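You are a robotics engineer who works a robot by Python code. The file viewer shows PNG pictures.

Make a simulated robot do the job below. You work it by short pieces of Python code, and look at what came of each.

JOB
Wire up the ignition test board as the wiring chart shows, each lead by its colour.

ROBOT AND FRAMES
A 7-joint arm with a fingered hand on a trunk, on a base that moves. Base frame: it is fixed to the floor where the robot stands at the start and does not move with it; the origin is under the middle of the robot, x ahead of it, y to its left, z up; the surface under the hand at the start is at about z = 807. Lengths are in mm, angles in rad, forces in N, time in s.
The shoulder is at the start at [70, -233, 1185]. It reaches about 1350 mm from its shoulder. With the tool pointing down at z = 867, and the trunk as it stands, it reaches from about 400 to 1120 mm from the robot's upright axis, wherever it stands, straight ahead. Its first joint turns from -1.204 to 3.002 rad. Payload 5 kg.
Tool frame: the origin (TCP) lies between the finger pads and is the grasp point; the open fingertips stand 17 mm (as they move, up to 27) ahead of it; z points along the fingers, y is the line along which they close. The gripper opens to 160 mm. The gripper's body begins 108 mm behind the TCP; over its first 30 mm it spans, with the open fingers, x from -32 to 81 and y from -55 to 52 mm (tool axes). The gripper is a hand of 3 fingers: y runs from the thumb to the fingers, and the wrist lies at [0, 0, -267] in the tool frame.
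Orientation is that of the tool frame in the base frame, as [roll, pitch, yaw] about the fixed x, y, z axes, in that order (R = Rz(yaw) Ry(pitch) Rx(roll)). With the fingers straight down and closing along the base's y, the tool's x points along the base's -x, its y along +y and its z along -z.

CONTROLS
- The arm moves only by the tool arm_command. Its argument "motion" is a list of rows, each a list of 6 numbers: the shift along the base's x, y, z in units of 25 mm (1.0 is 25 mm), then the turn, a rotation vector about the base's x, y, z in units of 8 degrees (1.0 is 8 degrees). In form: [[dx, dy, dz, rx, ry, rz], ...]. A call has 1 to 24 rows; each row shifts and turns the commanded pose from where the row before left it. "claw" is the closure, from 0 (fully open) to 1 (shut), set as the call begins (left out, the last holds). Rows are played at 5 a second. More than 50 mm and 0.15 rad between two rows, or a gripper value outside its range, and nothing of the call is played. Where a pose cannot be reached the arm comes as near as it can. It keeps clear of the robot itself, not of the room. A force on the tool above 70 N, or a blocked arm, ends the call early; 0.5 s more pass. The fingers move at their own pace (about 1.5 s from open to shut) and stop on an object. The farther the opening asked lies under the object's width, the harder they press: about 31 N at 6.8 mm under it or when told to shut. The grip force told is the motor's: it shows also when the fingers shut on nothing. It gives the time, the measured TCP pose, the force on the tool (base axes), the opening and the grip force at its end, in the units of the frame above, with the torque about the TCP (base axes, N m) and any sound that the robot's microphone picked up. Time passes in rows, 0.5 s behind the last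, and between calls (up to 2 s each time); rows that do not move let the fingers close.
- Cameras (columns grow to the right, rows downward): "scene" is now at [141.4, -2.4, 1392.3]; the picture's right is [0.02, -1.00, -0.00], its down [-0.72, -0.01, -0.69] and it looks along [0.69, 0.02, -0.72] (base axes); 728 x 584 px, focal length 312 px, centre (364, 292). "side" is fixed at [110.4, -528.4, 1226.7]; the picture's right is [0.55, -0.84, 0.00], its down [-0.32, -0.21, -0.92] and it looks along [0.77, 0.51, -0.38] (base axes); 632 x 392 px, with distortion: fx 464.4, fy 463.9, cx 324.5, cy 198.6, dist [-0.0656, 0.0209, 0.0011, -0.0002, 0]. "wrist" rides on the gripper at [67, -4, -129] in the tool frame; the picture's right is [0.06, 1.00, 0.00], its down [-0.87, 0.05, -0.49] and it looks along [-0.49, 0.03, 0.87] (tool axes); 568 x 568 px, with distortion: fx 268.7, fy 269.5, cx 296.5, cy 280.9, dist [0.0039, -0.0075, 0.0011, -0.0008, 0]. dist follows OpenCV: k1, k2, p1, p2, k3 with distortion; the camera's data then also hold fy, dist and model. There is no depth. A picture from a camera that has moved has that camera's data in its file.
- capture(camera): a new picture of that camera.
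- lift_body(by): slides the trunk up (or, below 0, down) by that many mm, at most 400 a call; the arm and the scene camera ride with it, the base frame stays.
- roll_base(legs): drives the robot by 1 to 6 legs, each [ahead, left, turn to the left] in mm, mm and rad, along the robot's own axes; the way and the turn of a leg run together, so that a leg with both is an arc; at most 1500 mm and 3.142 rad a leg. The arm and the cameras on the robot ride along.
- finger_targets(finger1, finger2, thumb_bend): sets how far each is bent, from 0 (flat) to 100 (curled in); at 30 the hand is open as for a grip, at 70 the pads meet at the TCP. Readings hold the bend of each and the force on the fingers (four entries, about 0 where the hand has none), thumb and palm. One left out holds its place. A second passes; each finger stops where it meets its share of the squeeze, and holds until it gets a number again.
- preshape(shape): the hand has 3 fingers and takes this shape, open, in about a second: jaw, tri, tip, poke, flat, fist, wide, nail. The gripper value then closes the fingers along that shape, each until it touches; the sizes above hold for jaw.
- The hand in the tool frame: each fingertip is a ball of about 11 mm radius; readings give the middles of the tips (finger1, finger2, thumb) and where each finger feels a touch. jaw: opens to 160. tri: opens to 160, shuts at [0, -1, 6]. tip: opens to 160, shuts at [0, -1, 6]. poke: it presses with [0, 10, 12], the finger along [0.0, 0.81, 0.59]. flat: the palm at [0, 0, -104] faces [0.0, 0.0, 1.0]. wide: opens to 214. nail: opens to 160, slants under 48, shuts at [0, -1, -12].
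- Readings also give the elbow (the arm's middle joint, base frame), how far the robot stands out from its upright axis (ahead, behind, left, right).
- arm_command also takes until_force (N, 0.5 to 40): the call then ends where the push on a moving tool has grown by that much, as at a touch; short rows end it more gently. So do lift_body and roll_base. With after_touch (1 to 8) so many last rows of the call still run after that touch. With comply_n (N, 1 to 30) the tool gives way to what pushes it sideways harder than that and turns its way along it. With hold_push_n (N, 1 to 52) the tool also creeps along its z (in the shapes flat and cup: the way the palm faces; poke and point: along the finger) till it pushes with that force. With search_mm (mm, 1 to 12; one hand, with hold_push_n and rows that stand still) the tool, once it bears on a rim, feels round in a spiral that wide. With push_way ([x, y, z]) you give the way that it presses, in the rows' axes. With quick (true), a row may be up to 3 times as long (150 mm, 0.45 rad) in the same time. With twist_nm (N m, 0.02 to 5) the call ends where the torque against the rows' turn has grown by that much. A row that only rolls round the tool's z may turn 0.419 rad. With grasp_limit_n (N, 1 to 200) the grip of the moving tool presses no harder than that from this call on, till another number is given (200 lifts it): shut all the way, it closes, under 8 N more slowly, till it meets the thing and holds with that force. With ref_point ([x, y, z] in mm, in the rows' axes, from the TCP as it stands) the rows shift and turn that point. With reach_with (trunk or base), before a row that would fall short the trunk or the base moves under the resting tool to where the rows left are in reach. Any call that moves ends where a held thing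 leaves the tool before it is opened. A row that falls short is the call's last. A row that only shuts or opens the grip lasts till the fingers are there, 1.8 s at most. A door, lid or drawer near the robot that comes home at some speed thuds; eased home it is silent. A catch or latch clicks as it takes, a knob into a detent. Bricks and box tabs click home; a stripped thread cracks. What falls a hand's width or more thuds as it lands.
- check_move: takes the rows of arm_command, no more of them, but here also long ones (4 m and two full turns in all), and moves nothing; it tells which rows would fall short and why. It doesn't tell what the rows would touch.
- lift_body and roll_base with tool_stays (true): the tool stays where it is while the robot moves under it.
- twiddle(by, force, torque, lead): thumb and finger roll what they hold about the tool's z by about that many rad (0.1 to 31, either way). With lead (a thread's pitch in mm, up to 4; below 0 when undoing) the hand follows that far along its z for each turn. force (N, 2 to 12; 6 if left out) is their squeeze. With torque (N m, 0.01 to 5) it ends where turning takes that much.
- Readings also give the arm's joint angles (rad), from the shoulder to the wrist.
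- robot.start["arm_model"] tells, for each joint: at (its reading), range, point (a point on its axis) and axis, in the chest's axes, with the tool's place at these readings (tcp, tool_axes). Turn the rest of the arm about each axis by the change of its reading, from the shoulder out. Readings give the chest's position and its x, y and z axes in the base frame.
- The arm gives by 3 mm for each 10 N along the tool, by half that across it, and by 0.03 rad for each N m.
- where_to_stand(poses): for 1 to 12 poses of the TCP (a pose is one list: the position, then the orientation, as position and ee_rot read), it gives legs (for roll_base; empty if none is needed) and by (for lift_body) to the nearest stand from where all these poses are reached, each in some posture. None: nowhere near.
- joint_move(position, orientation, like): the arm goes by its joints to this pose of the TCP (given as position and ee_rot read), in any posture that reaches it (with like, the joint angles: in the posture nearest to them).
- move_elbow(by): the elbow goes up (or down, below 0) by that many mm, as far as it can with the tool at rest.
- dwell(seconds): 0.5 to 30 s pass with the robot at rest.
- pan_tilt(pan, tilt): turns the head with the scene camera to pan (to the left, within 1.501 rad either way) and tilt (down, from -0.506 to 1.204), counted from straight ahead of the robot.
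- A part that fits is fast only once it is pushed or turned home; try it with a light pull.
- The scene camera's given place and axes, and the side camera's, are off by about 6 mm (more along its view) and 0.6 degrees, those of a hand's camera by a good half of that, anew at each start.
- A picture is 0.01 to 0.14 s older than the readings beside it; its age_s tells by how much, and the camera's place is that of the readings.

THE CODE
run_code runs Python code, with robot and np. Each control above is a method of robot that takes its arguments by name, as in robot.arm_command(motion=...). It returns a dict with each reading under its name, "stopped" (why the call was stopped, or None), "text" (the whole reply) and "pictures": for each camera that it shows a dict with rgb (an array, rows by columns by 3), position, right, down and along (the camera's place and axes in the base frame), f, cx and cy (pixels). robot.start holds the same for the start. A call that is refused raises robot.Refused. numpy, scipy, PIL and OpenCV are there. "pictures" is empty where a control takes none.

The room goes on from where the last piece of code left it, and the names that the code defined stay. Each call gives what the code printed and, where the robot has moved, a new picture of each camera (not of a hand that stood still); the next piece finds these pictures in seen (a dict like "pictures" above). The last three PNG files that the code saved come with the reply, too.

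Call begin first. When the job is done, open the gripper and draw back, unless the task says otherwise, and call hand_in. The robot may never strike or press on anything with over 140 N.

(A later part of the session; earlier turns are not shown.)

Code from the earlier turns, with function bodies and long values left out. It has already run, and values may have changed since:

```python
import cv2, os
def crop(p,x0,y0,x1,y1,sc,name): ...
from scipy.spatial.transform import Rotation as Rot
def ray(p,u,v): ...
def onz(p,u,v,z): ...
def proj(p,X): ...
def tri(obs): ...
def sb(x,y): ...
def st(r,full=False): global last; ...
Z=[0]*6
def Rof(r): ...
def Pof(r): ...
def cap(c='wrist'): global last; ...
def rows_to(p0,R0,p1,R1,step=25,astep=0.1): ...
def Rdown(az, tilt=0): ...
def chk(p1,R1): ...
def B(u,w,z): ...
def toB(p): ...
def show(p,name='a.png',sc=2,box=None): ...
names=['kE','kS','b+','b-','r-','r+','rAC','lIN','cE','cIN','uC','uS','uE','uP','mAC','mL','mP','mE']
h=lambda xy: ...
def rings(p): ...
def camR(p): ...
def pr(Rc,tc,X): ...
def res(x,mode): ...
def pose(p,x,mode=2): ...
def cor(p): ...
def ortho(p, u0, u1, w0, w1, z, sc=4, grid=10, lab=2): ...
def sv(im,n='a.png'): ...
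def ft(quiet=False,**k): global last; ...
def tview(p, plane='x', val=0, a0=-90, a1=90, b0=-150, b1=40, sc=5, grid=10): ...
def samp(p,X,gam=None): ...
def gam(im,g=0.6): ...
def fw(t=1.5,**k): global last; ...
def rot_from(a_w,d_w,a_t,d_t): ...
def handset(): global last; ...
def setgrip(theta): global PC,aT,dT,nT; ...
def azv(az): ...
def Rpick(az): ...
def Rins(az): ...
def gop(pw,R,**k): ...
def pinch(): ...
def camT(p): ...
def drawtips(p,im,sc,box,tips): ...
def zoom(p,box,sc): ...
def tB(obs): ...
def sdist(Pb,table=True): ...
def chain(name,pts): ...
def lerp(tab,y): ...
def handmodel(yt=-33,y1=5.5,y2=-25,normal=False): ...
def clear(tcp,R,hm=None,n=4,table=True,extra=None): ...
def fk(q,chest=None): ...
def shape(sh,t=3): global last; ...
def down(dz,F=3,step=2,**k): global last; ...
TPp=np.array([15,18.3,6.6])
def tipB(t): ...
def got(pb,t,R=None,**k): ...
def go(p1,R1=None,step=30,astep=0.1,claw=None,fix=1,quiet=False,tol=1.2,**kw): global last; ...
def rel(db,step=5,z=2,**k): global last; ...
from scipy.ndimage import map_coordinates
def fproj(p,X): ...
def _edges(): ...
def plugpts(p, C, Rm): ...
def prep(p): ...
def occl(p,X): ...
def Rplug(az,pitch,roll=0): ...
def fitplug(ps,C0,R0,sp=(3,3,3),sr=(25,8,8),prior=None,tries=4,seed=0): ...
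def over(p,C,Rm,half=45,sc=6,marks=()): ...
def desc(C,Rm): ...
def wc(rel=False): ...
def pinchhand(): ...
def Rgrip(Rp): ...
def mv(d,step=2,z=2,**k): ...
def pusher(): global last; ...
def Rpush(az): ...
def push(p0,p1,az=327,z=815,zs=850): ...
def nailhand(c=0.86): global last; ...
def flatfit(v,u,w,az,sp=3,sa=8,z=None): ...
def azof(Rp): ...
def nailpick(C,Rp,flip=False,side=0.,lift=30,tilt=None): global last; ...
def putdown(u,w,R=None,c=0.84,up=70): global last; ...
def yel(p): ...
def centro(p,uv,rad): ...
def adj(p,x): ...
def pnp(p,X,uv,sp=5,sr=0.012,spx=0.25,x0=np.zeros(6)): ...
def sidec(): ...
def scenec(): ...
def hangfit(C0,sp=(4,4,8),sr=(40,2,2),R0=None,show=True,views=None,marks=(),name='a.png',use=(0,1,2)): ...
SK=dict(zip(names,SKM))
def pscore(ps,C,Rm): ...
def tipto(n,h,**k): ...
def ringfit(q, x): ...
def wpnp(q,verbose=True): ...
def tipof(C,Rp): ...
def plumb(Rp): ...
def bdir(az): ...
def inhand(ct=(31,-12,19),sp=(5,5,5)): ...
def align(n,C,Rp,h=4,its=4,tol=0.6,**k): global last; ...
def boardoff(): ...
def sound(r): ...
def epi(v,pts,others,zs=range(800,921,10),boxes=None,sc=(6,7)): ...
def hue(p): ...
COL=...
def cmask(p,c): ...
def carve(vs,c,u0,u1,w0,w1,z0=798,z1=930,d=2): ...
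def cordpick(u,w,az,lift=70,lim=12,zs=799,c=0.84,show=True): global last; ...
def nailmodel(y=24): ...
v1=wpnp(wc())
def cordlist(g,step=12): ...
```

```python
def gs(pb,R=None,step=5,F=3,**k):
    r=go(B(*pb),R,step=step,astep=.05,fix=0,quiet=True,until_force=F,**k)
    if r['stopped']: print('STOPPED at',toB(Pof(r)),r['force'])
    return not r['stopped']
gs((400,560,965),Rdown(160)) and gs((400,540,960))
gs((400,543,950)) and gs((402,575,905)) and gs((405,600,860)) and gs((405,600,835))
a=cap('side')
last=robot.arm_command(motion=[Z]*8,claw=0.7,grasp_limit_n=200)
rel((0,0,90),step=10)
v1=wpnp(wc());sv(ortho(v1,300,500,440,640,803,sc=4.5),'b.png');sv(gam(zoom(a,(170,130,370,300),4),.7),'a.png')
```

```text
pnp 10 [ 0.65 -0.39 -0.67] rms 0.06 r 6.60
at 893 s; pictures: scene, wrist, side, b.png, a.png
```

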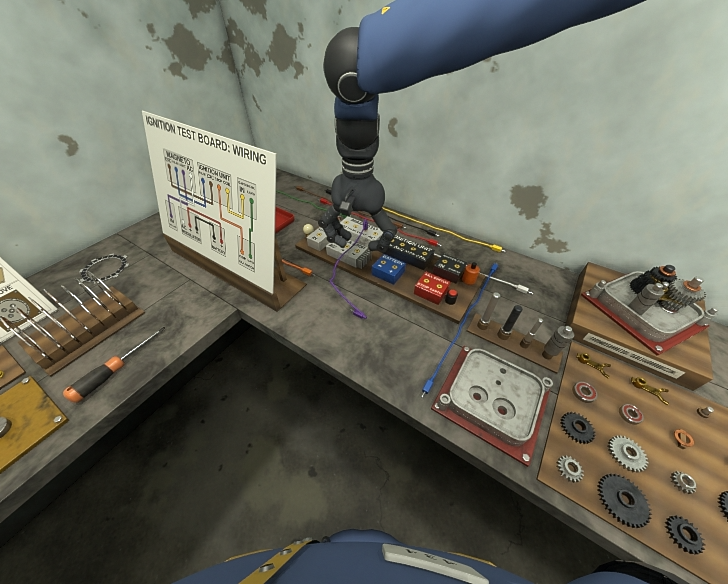

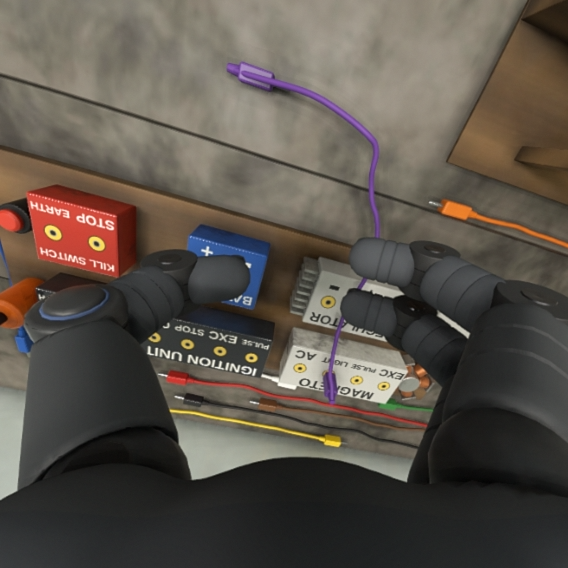

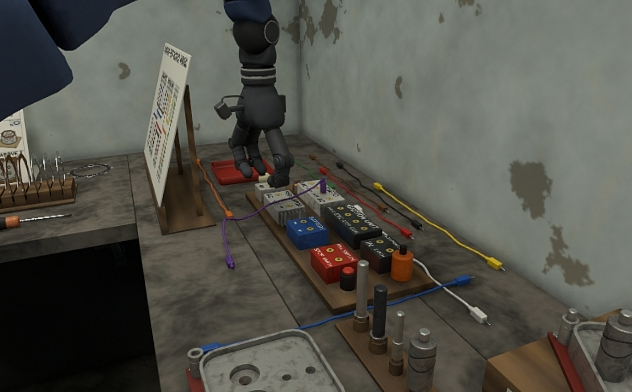

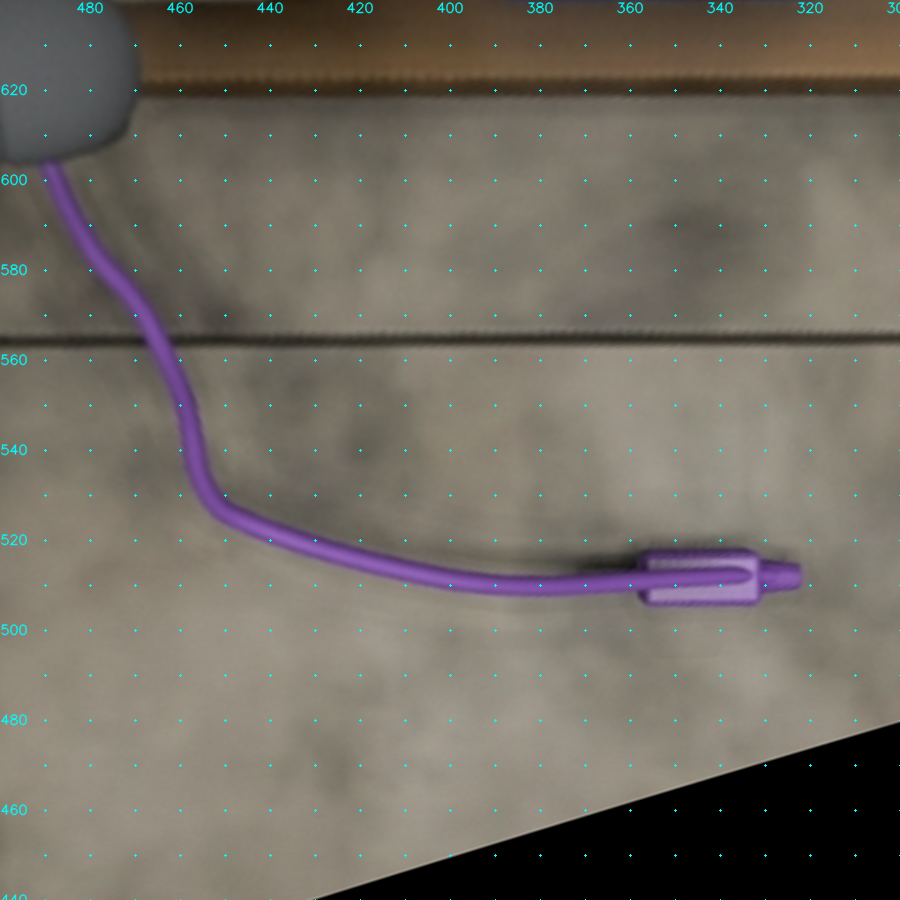

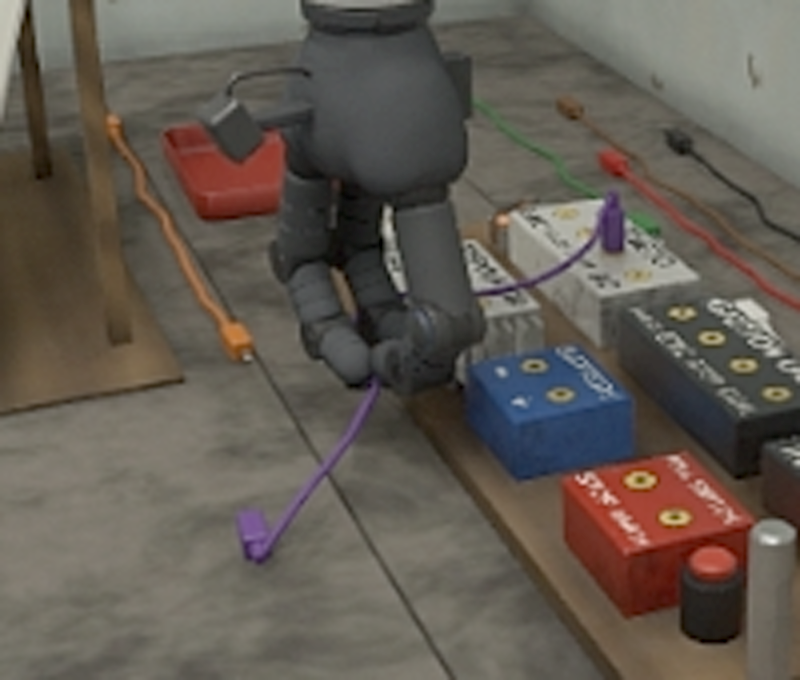

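```python
go(B(392,512,900),Rdown(200),quiet=True,claw=0.84);go(B(394,510.5,870),Rdown(232),quiet=True)
cordpick(394,510.5,232,lift=125,lim=10)
gs((290,560,930),Rdown(232));last=robot.dwell(seconds=1)
C,Rp=inhand((48,-22,72),sp=(8,8,10))
```

```text
t 906.5 pos [642.3, 51.3, 798.1] rot [-3.14, 0.001, -2.235] F [-0.1, -0.7, 0.9] T [-0.02, 0.01, -0.01] w 25.1 gf 0.2 stop stopped in row 15: the force on the tool changed by as much as was asked; the commanded pose now lies on the row's line, as far along as the tool got
[0.1, 0.0, 0.0, 0.0, 0.1, 0.0] [[15.5, 4.1, -13.1], [-15.5, 3.4, -12.8], [0.3, -8.6, -14.6]]
t 913.7 pos [642.6, 51.2, 921.6] rot [-3.14, 0.001, -2.235] F [-0.5, 1.5, -0.4] T [0.05, -0.01, 0.0] w 0.1 gf 10.0 stop None
[0.0, 0.1, 0.0, 0.0, 0.1, 0.1] [[15.0, 3.3, -12.4], [-15.0, 3.1, -12.9], [0.2, -7.8, -14.3]]
pnp 9 [-0.33  0.07 -0.17] rms 0.08 r 6.55
C [254.38 554.81 861.34] tip [253.76 555.07 834.85] axis [-0.02  0.01 -1.  ] [3.55, 3.54, 3.54]
in tool [36.23  0.78 69.42]
at 921 s; pictures: scene, wrist, side, a.png
```

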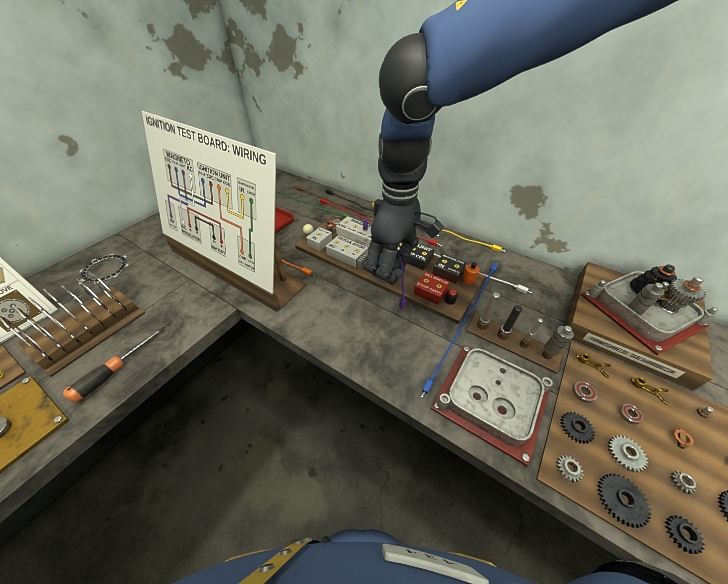

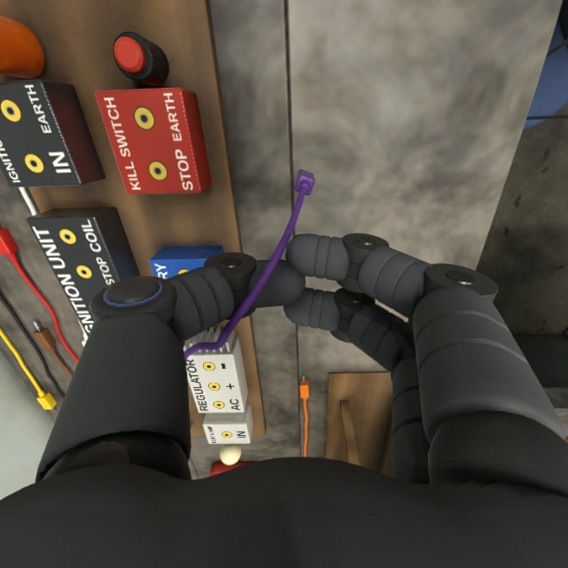

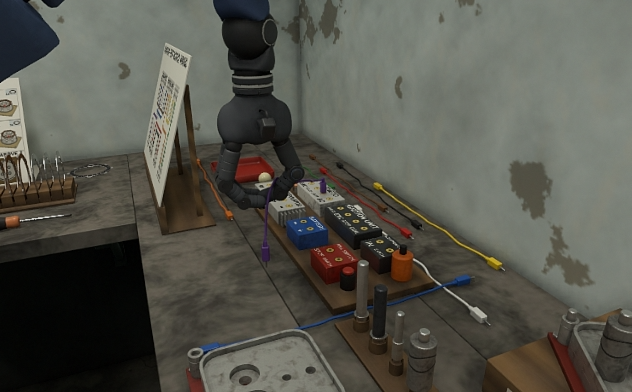

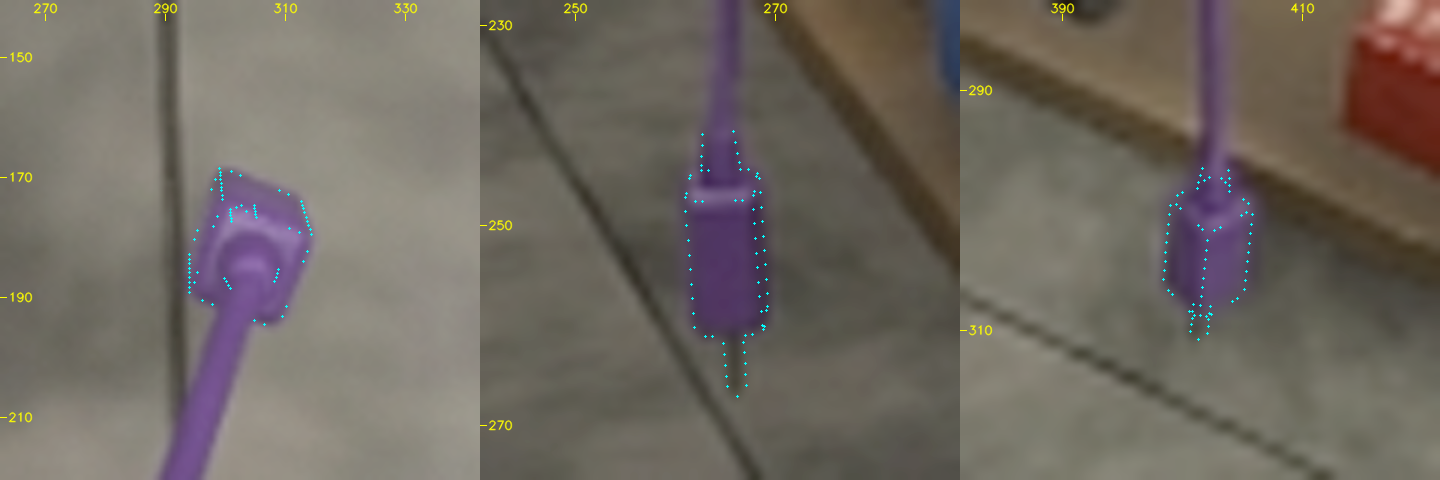

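```python
gs((295,545,897)) and gs((335,545,880)) and gs((385,545,840)) and gs((420,545,812))
a=cap('side')
last=robot.arm_command(motion=[Z]*8,claw=0.7,grasp_limit_n=200)
b=cap()
rel((0,0,25),step=10);mv(-14*Rof(last)[:,1],step=5)
rel((0,0,60),step=10)
v1=wpnp(wc());sv(ortho(v1,260,480,440,640,803,sc=4.5),'b.png');sv(np.hstack([gam(zoom(a,(170,130,370,300),3),.7),gam(b['rgb'][:510],.7)]),'a.png')
```

```text
pnp 7 [-0.62 -0.98  0.6 ] rms 0.10 r 6.51
at 939 s; pictures: scene, wrist, side, b.png, a.png
```

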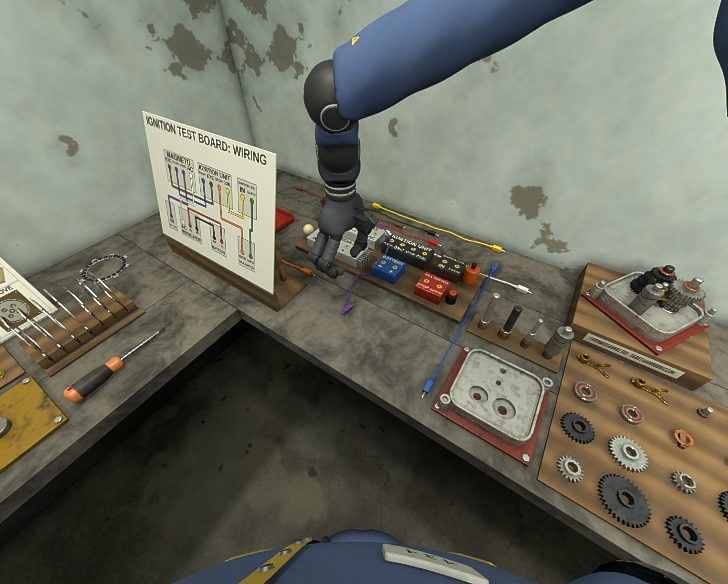

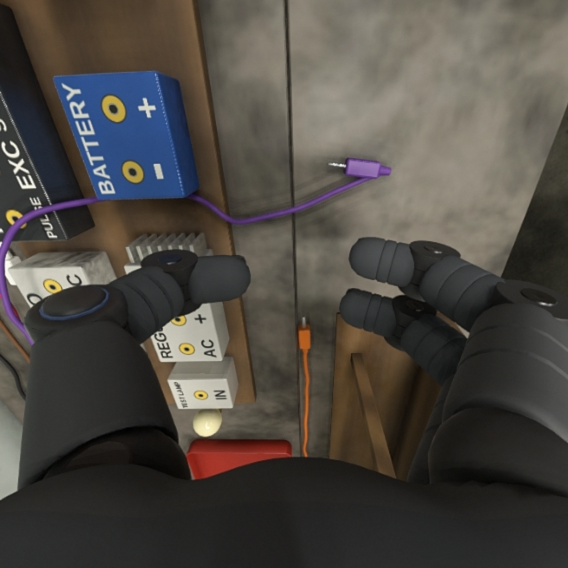

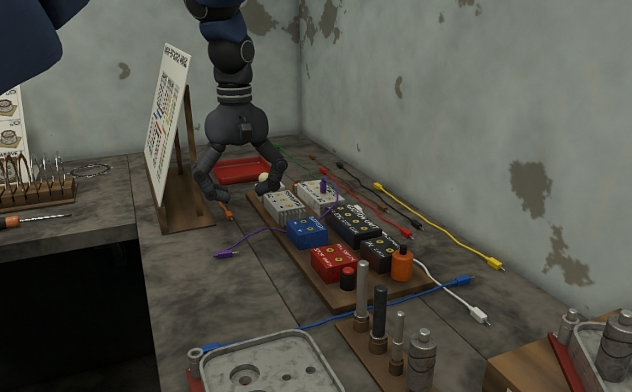

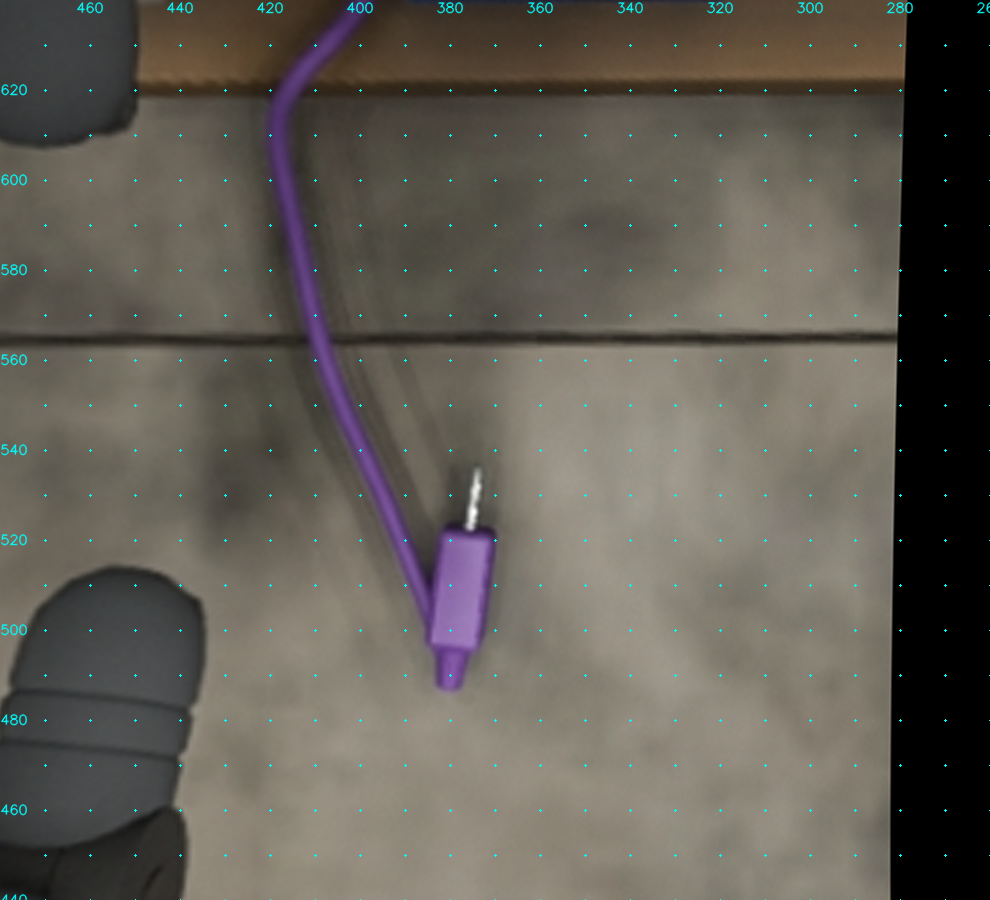

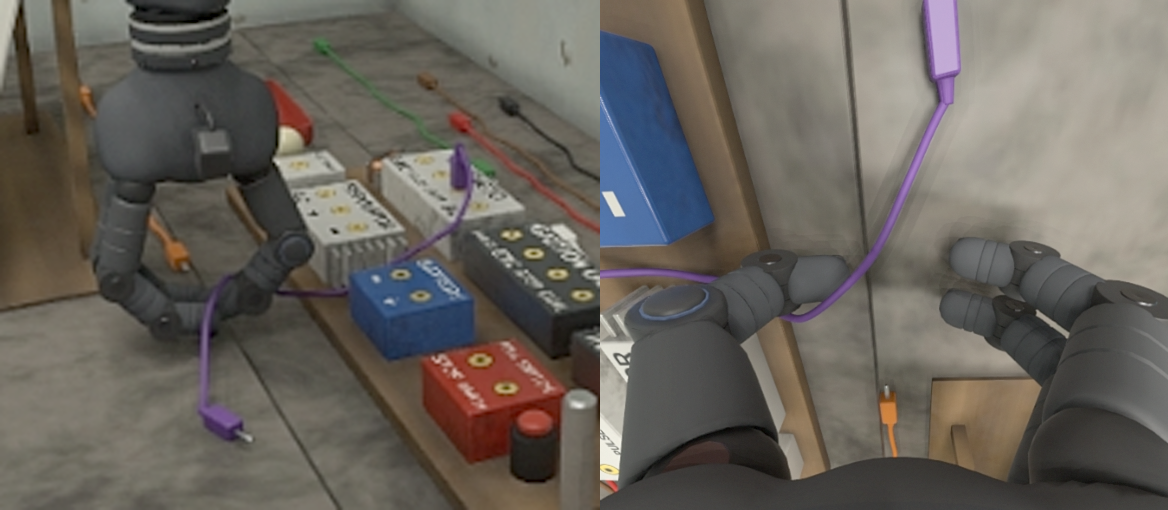

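```python
def pushpath(pts,az=327,z=813.5,zs=850):
    R=Rpush(az);hm=handmodel(-52,18.3)
    for q in (pts[0],pts[-1]): print(clear(B(*q,z)-R@TPp,R,hm,table=False,n=2))
    got((*pts[0],zs+30),TPp,R,quiet=True);got((*pts[0],z+14),TPp,R,quiet=True,tol=1)
    down(tipB(TPp)[2]-z,2.5,1);print(tipB(TPp))
    for a,b in zip(pts[:-1],pts[1:]):
        rel((b[0]-a[0],b[1]-a[1],0),step=3,z=0,until_force=6)
        if last['stopped']: st(last);break
    d=np.array(pts[-2],float)-pts[-1];d=d/np.linalg.norm(d)*5
    rel((*d,0));rel((0,0,70),step=15)
def turn(az,z=None,pos=None,tilt=0):
    # turn about the vertical by the way that joint 7 allows (az runs from 75 to 405)
    x=Rof(last)[:,0];a0=np.degrees(np.arctan2(x[1],x[0]));q7=last['joint angles'][6]
    a0=a0+360*np.round(((240-np.degrees(q7-.4))-a0)/360)
    p0=Pof(last);p1=p0.copy() if pos is None else B(*pos)
    if z is not None:p1[2]=z
    n=int(np.ceil(abs(az-a0)/80))or 1
    for k in range(1,n+1): go(p0+(p1-p0)*k/n,Rdown(a0+(az-a0)*k/n,tilt*k/n),quiet=True,fix=1 if k==n else 0)
turn(327,pos=(370,540,920))
pusher()
pushpath([(389,530),(368,524),(352,508),(346,490)])
turn(180,pos=(395,540,900))
nailhand(.8)
v1=wpnp(wc());sv(ortho(v1,280,460,440,600,803,sc=5.5),'b.png')
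```

```text
jaw [[14.6, 89.9, 5.5], [-14.9, 90.8, 6.2], [0.2, -92.3, 4.8]]
{'finger2': 100} [[14.6, 89.9, 5.5], [-14.8, -25.2, -52.1], [0.2, -92.3, 4.8]] [30.0, 100.0, 30.0] [0.0, 0.1, 0.0, 0.0, 0.0, 0.1] w 167.8 gf 0.0 F [0.4, -0.8, 0.4]
{'finger1': 66, 'thumb_bend': 45} [[15.4, 18.8, 6.7], [-14.8, -25.2, -52.1], [-0.1, -63.2, 2.8]] [66.0, 100.0, 36.0] [0.0, 0.0, 0.0, 0.0, 0.0, 0.0] w 67.8 gf 0.0 F [0.1, 0.4, 0.3]
[(40.6, 'stand', 'th0'), (72.1, 'strut', 'th1')]
[(79.2, 'standf', 'th1'), (79.4, 'stand', 'th0')]
t 962.8 pos [653.1, 59.8, 824.4] rot [-2.962, 0.003, -0.578] F [-0.8, -0.9, 2.0] T [-0.02, 0.03, 0.0] w 54.7 gf 0.2 stop None
[389.23 529.98 814.59]
jaw [[14.9, 89.8, 6.4], [-14.8, 90.2, 5.9], [-0.6, -91.5, 5.0]]
nail [[14.9, 89.8, 6.4], [-14.8, 90.2, 5.9], [-0.6, -91.5, 5.0]]
pnp 10 [ 0.63 -0.72 -0.71] rms 0.09 r 6.65
at 988 s; pictures: scene, wrist, side, b.png
```

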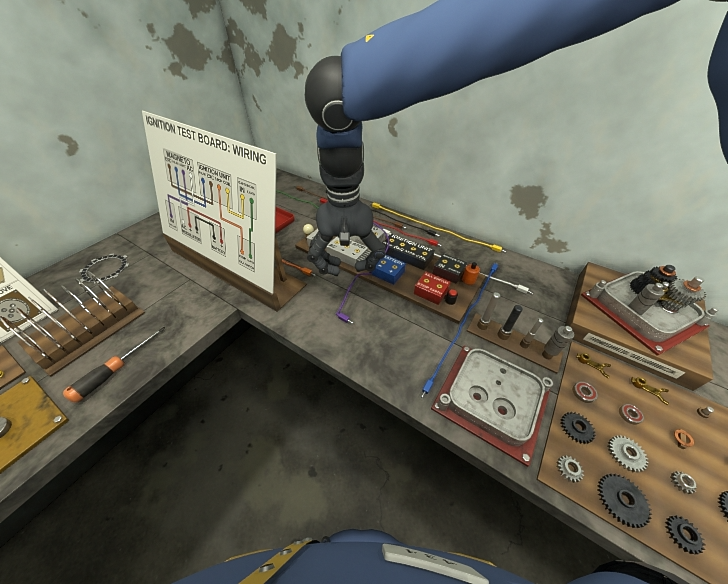

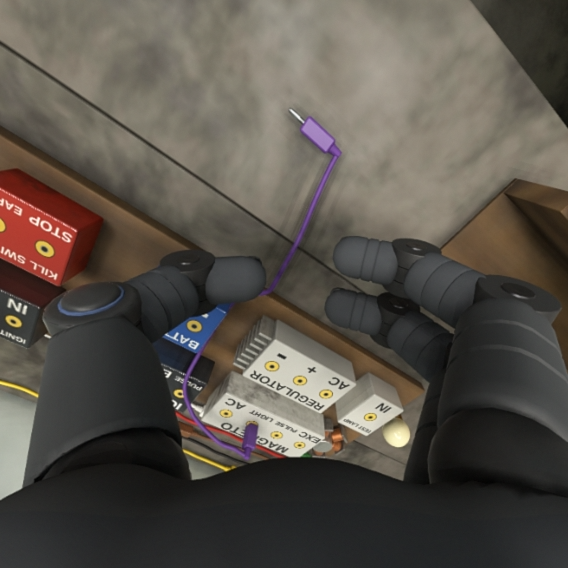

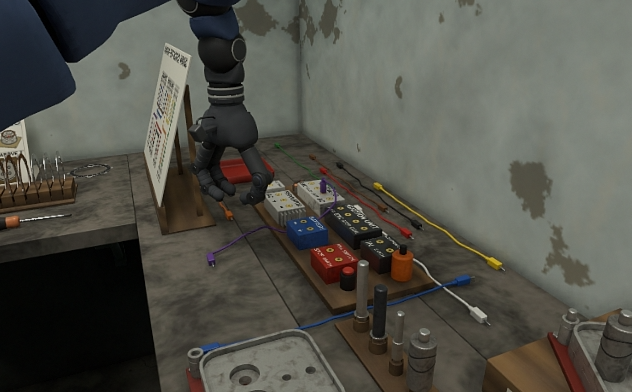

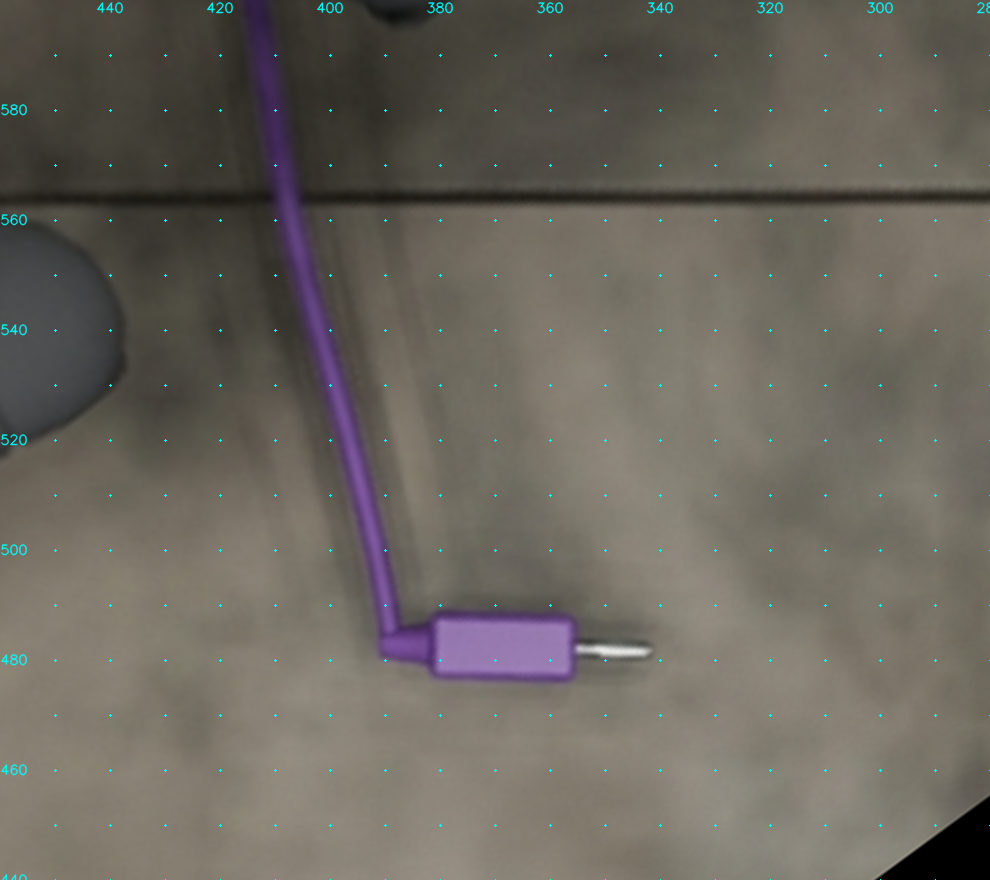

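```python
sd=sidec();sc_=scenec()
def cordh(v,pts,others,c,z0=803):
    out=[]
    for pt in pts:
        uv=fproj(v,B(*pt,z0));zs=np.arange(797,880,.5);X=np.array([onz(v,*uv,z) for z in zs]);r=[]
        for o in others:
            h_,s_,v_=hue(o);h0,dh,s0=COL[c];m=(np.abs((h_-h0+180)%360-180)<dh*1.6)*s_
            q=fproj(o,X);f=map_coordinates(m,[q[:,1],q[:,0]],order=1);k=f.argmax();w=np.clip(f-f[k]*.5,0,None)*(np.abs(zs-zs[k])<8)
            r.append((zs*w).sum()/(w.sum()+1e-9))
        print(pt,np.round(r,1),toB(onz(v,*uv,r[0])));out.append(onz(v,*uv,r[0]))
    return out
cp=cordh(v1,[(389.3,486),(392,500),(394.3,510),(399,530),(405,555)],[sd,sc_],'purple')
C,Rp=flatfit([v1,sd],369,482.5,236)
```

```text
(389.3, 486) [801.9 803.8] [389.5  486.05 801.94]
(392, 500) [807.5 804.7] [391.31 499.78 807.49]
(394.3, 510) [809.  809.4] [393.3  509.42 809.04]
(399, 530) [814.1 816.3] [396.88 527.92 814.14]
(405, 555) [823.2 829.3] [400.61 549.01 823.16]
C [368.16 483.07 805.38] az 235.8 pitch -0.1 roll -2.1 tip [341.66 482.52 805.42] [4.7, 4.69, 4.68]
at 988 s; pictures: none, as the robot has not moved
```

```python
def jointpick(J,az,slope=0,xo=28,yo=0,lift=75,lim=12,c=0.85,zs=799,roll=0):
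    global last
    R=Rdown(az,slope)@Rot.from_euler('x',roll,degrees=True).as_matrix();pt=np.array([xo,yo,-5.]);J=np.array([J[0],J[1],zs+5.])
    print(clear(B(*J)-R@pt+[0,0,2],R,nailmodel(24),table=False,n=3))
    go(B(*J)-R@pt+[0,0,45],R,quiet=True,claw=c);go(B(*J)-R@pt+[0,0,13],R,quiet=True,tol=1.0)
    q=wc(True);im=gam(zoom(q,(222,170,372,320),3.4),.7)
    u,v=fproj(q,B(*J));cv2.drawMarker(im,(int((u+.5-222)*3.4),int((v+.5-170)*3.4)),(255,0,0),0,11)
    down(24,3,1)
    last=robot.arm_command(motion=[Z]*8,claw=1.0,grasp_limit_n=lim,hold_push_n=3);print(last['finger forces'],last['fingertips'])
    im0=gam(zoom(cap(),(222,170,372,320),3.4),.7)
    rel((0,0,8),step=4);rel((0,0,lift-8),step=5,until_force=4);go(Pof(last),Rdown(az),quiet=True,fix=0);last=robot.dwell(seconds=1);st(last);print(last['finger forces'],last['fingertips'])
    sv(np.hstack([im,im0,gam(zoom(cap(),(222,170,372,320),3.4),.7)]),'b.png')
jointpick((389.7,484),156.5,slope=14)
C,Rp=inhand((27,-11,14))
```

```text
[(53.7, 'stand', 'f2_1'), (55.9, 'standf', 'f1_1'), (76.4, 'chart', 'f1_1')]
t 996.9 pos [643.9, 52.9, 802.5] rot [3.137, 0.243, 2.731] F [0.1, -0.1, 1.6] T [0.02, 0.02, 0.01] w 23.4 gf 0.1 stop stopped in row 19: the force on the tool changed by as much as was asked; the commanded pose now lies on the row's line, as far along as the tool got
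[3.3, 0.0, 0.0, 0.0, 0.0, 0.1] [[14.6, 6.5, -11.8], [-15.2, 4.6, -11.9], [0.8, -9.9, -13.3]]
t 1007.5 pos [644.0, 53.6, 877.9] rot [3.139, 0.006, 2.732] F [-1.0, 0.5, -0.2] T [0.0, 0.0, -0.01] w 0.1 gf 5.7 stop None
[0.0, 0.1, 0.0, 0.0, 0.0, 0.0] [[14.6, 6.5, -11.8], [-15.3, 5.1, -10.9], [0.3, -10.4, -11.5]]
pnp 7 [ 0.17 -0.79 -1.11] rms 0.14 r 6.53
C [380.41 489.12 864.22] tip [380.59 489.48 837.73] axis [ 0.01  0.01 -1.  ] [3.6, 3.6, 3.6]
in tool [ 24.02 -11.74  13.5 ]
at 1008 s; pictures: scene, wrist, side, b.png, a.png
```

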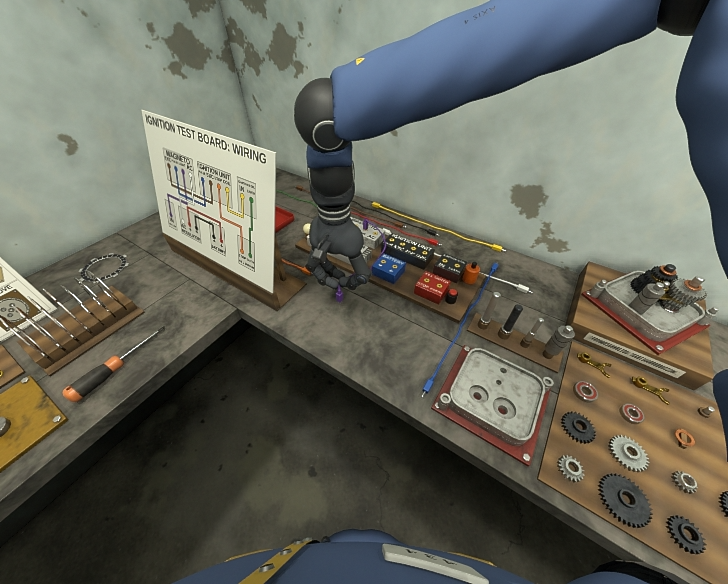

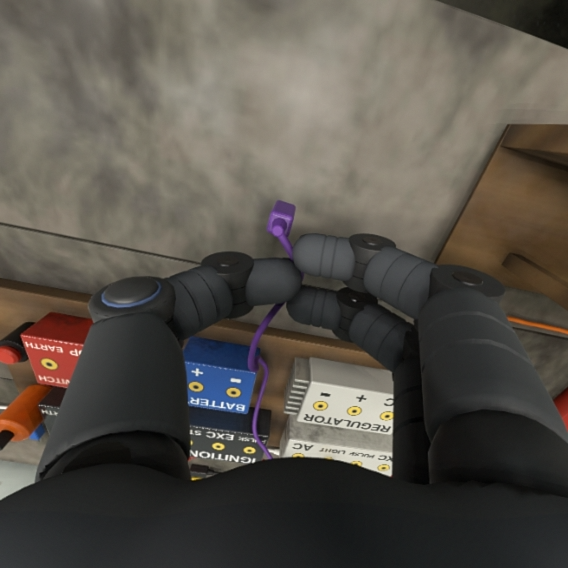

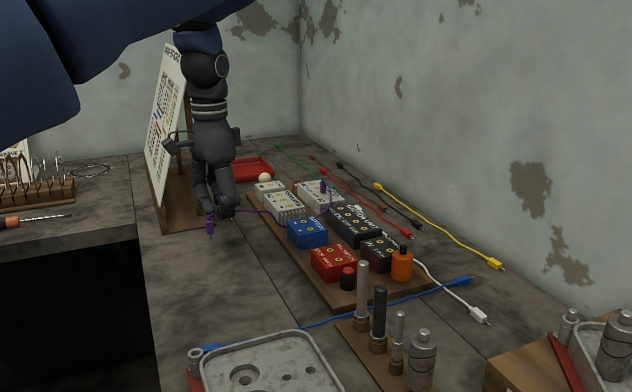

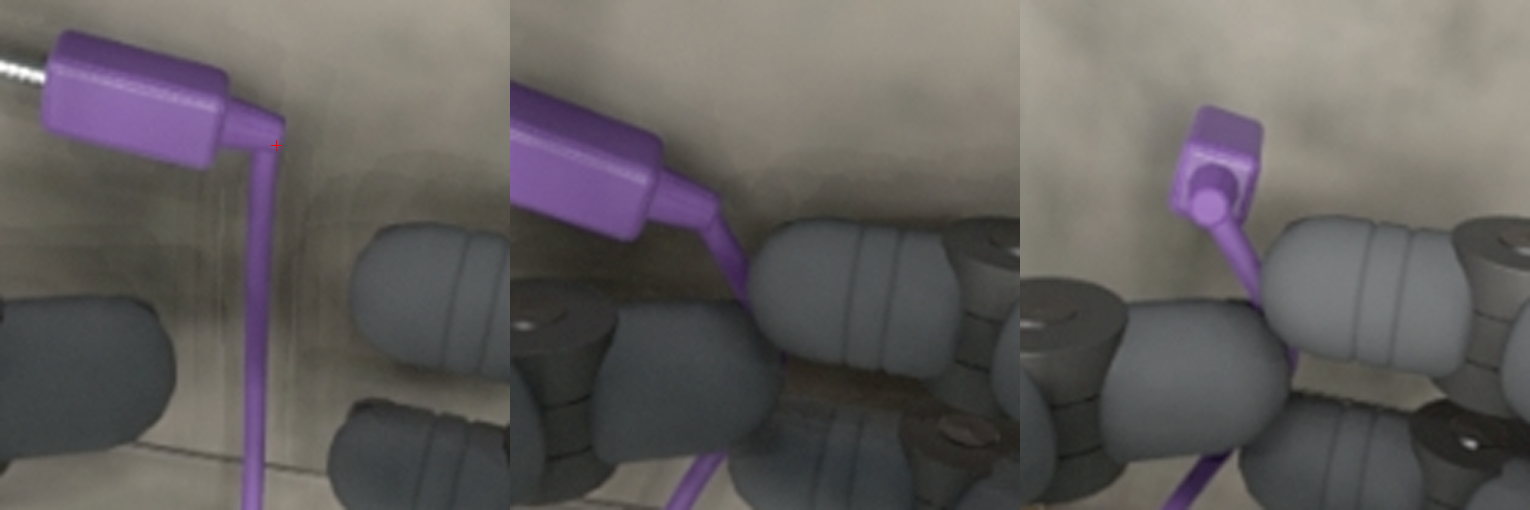

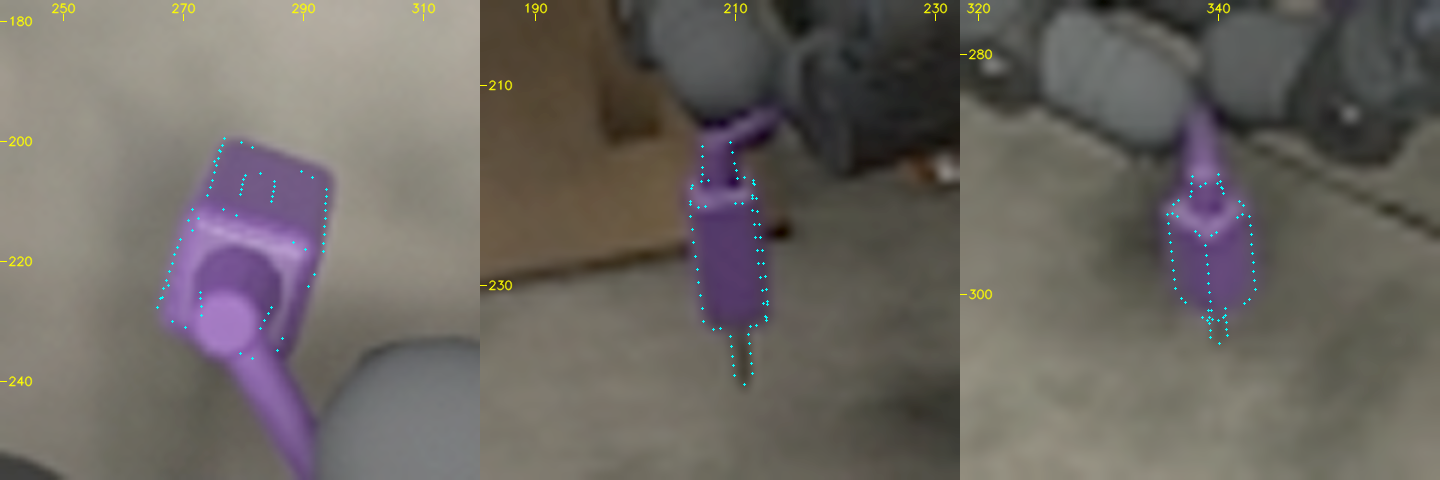

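```python
import inspect
print(Pof(last), toB(Pof(last)), C, toB(C))
```

```text
[644.   53.6 877.9] [395.92 510.78 877.9 ] [617.38  52.4  864.22] [380.41 489.12 864.22]
at 1008 s; pictures: none, as the robot has not moved
```

```python
OFF=C-Pof(last);ct=Rof(last).T@OFF;print(ct)
for az in (90,110,130,147,160,180,330,360,390):
    R=Rdown(az);p=SK['lIN']+[0,0,0];tcp=p-R@ct;tcp[2]=855
    print(az,toB(tcp),clear(tcp,R,nailmodel(24),table=False,n=3))
s=scenec();sd=sidec()
sv(ortho(s,0,760,380,960,805,1.5),'a.png');sv(zoom(sd,(0,0,632,392),2),'b.png')
for n in names: print(n,toB(SK[n]))
```

```text
[ 24.02 -11.74  13.5 ]
90 [572.07 686.57 855.  ] [(9.0, 'lampb', 'th0'), (9.4, 'mag', 'f2_0'), (11.7, 'reg', 'th0')]
110 [580.74 689.89 855.  ] [(8.5, 'lampb', 'f1_0'), (9.6, 'lamp', 'f1_0'), (10.8, 'reg', 'th0')]
130 [590.02 690.04 855.  ] [(-3.5, 'lamp', 'f1_0'), (8.6, 'lampb', 'th0'), (11.3, 'reg', 'th0')]
147 [597.56 687.65 855.  ] [(-8.5, 'lamp', 'f1_0'), (8.6, 'lampb', 'th0'), (13.3, 'reg', 'th0')]
160 [602.66 684.39 855.  ] [(-8.5, 'lamp', 'f1_0'), (8.6, 'lampb', 'th0'), (16.8, 'reg', 'th0')]
180 [608.74 677.38 855.  ] [(-8.5, 'lamp', 'f1_0'), (8.6, 'lampb', 'th0'), (19.8, 'mag', 'th0')]
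330 [572.82 640.27 855.  ] [(0.3, 'lamp', 'th0'), (8.6, 'lampb', 'th0'), (9.1, 'reg', 'f1_0')]
360 [562.87 649.9  855.  ] [(8.6, 'lampb', 'th0'), (9.0, 'reg', 'f2_0'), (19.4, 'lamp', 'th0')]
390 [559.08 663.21 855.  ] [(8.6, 'lampb', 'f1_0'), (9.0, 'reg', 'f2_0'), (13.3, 'mag', 'f1_0')]
kE [212.64 665.36 846.6 ]
kS [247.01 665.19 846.71]
b+ [336.94 664.88 846.97]
b- [371.17 664.74 847.07]
r- [454.07 664.23 847.31]
r+ [488.09 664.08 847.41]
rAC [522.02 663.96 847.51]
lIN [585.81 663.64 847.7 ]
cE [205.28 757.37 846.94]
cIN [239.42 757.09 847.04]
uC [297.31 756.81 847.21]
uS [331.33 756.79 847.31]
uE [365.47 756.6  847.41]
uP [399.44 756.43 847.51]
mAC [454.33 756.2  847.67]
mL [488.32 756.01 847.77]
mP [522.31 755.82 847.87]
mE [556.06 755.53 847.97]
at 1011 s; pictures: a.png, b.png
```

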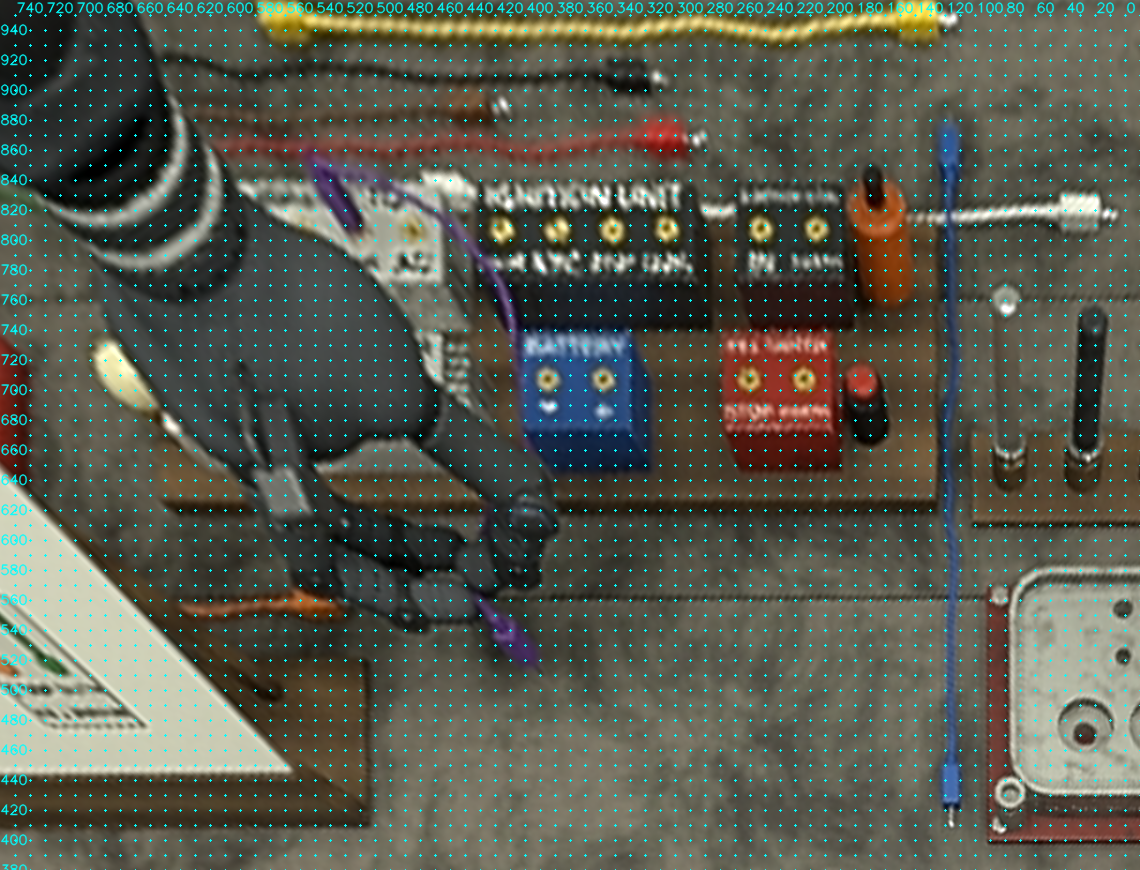

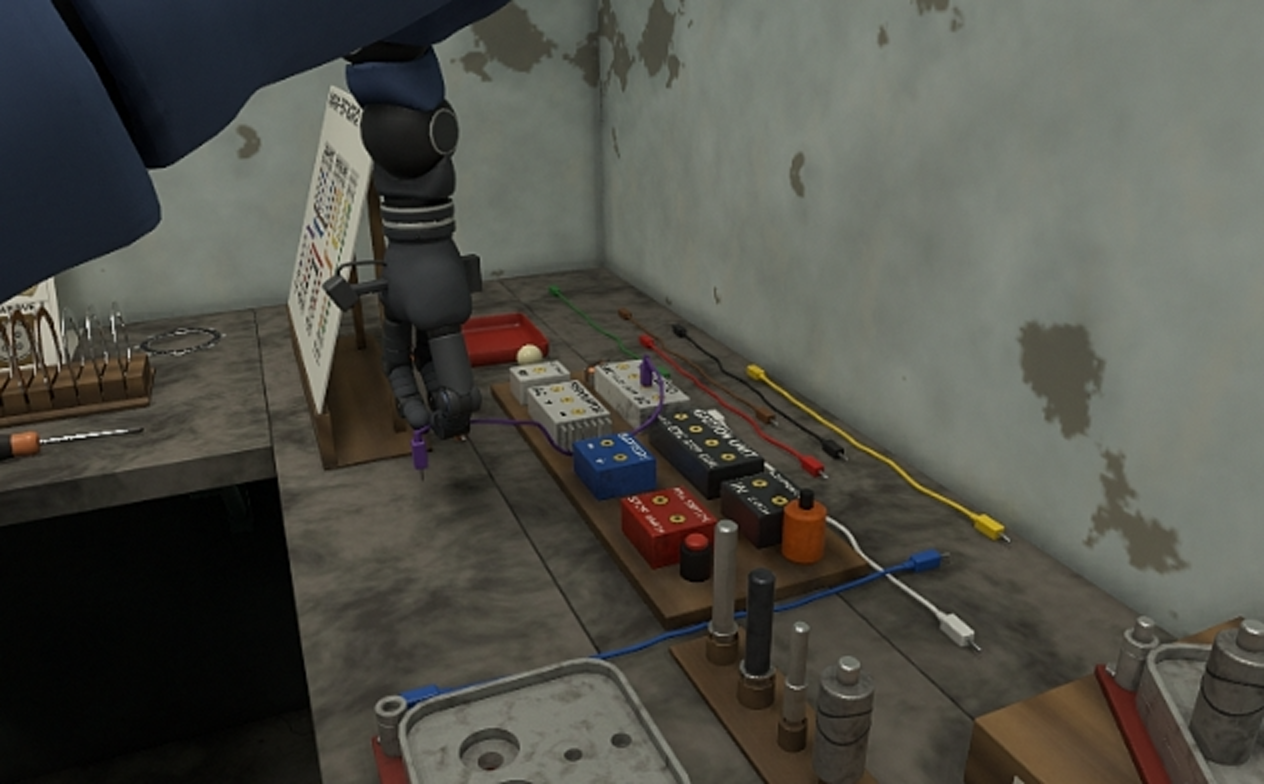

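```python
import time
print(toB(np.array(last['elbow'])))
ok=gs((400,530,945),Rdown(150),step=5,F=3)
ok=ok and gs((470,600,960),Rdown(125),step=5,F=3)
ok=ok and gs((572,687,950),Rdown(98),step=5,F=3)
last=robot.dwell(seconds=1);st(last);print(last['joint angles'],toB(np.array(last['elbow'])))
C,Rp=inhand(ct)
sv(zoom(sidec(),(150,100,450,300),4),'b.png')
```

```text
[  31.83  672.89 1395.5 ]
t 1027.5 pos [888.9, 104.1, 949.0] rot [3.141, 0.001, 1.717] F [-0.1, 0.2, -0.2] T [0.0, -0.03, -0.01] w 0.1 gf 5.2 stop None
[1.967, 0.026, -2.026, 1.211, -1.295, 0.517, 2.592] [ 144.88  613.96 1382.7 ]
pnp 6 [ 0.82 -0.13  0.1 ] rms 0.06 r 6.65
C [582.67 662.23 939.42] tip [583.2  659.35 913.09] axis [ 0.02 -0.11 -0.99] [3.09, 3.09, 2.73]
in tool [ 25.65 -12.56   9.54]
at 1030 s; pictures: scene, wrist, side, a.png, b.png
```

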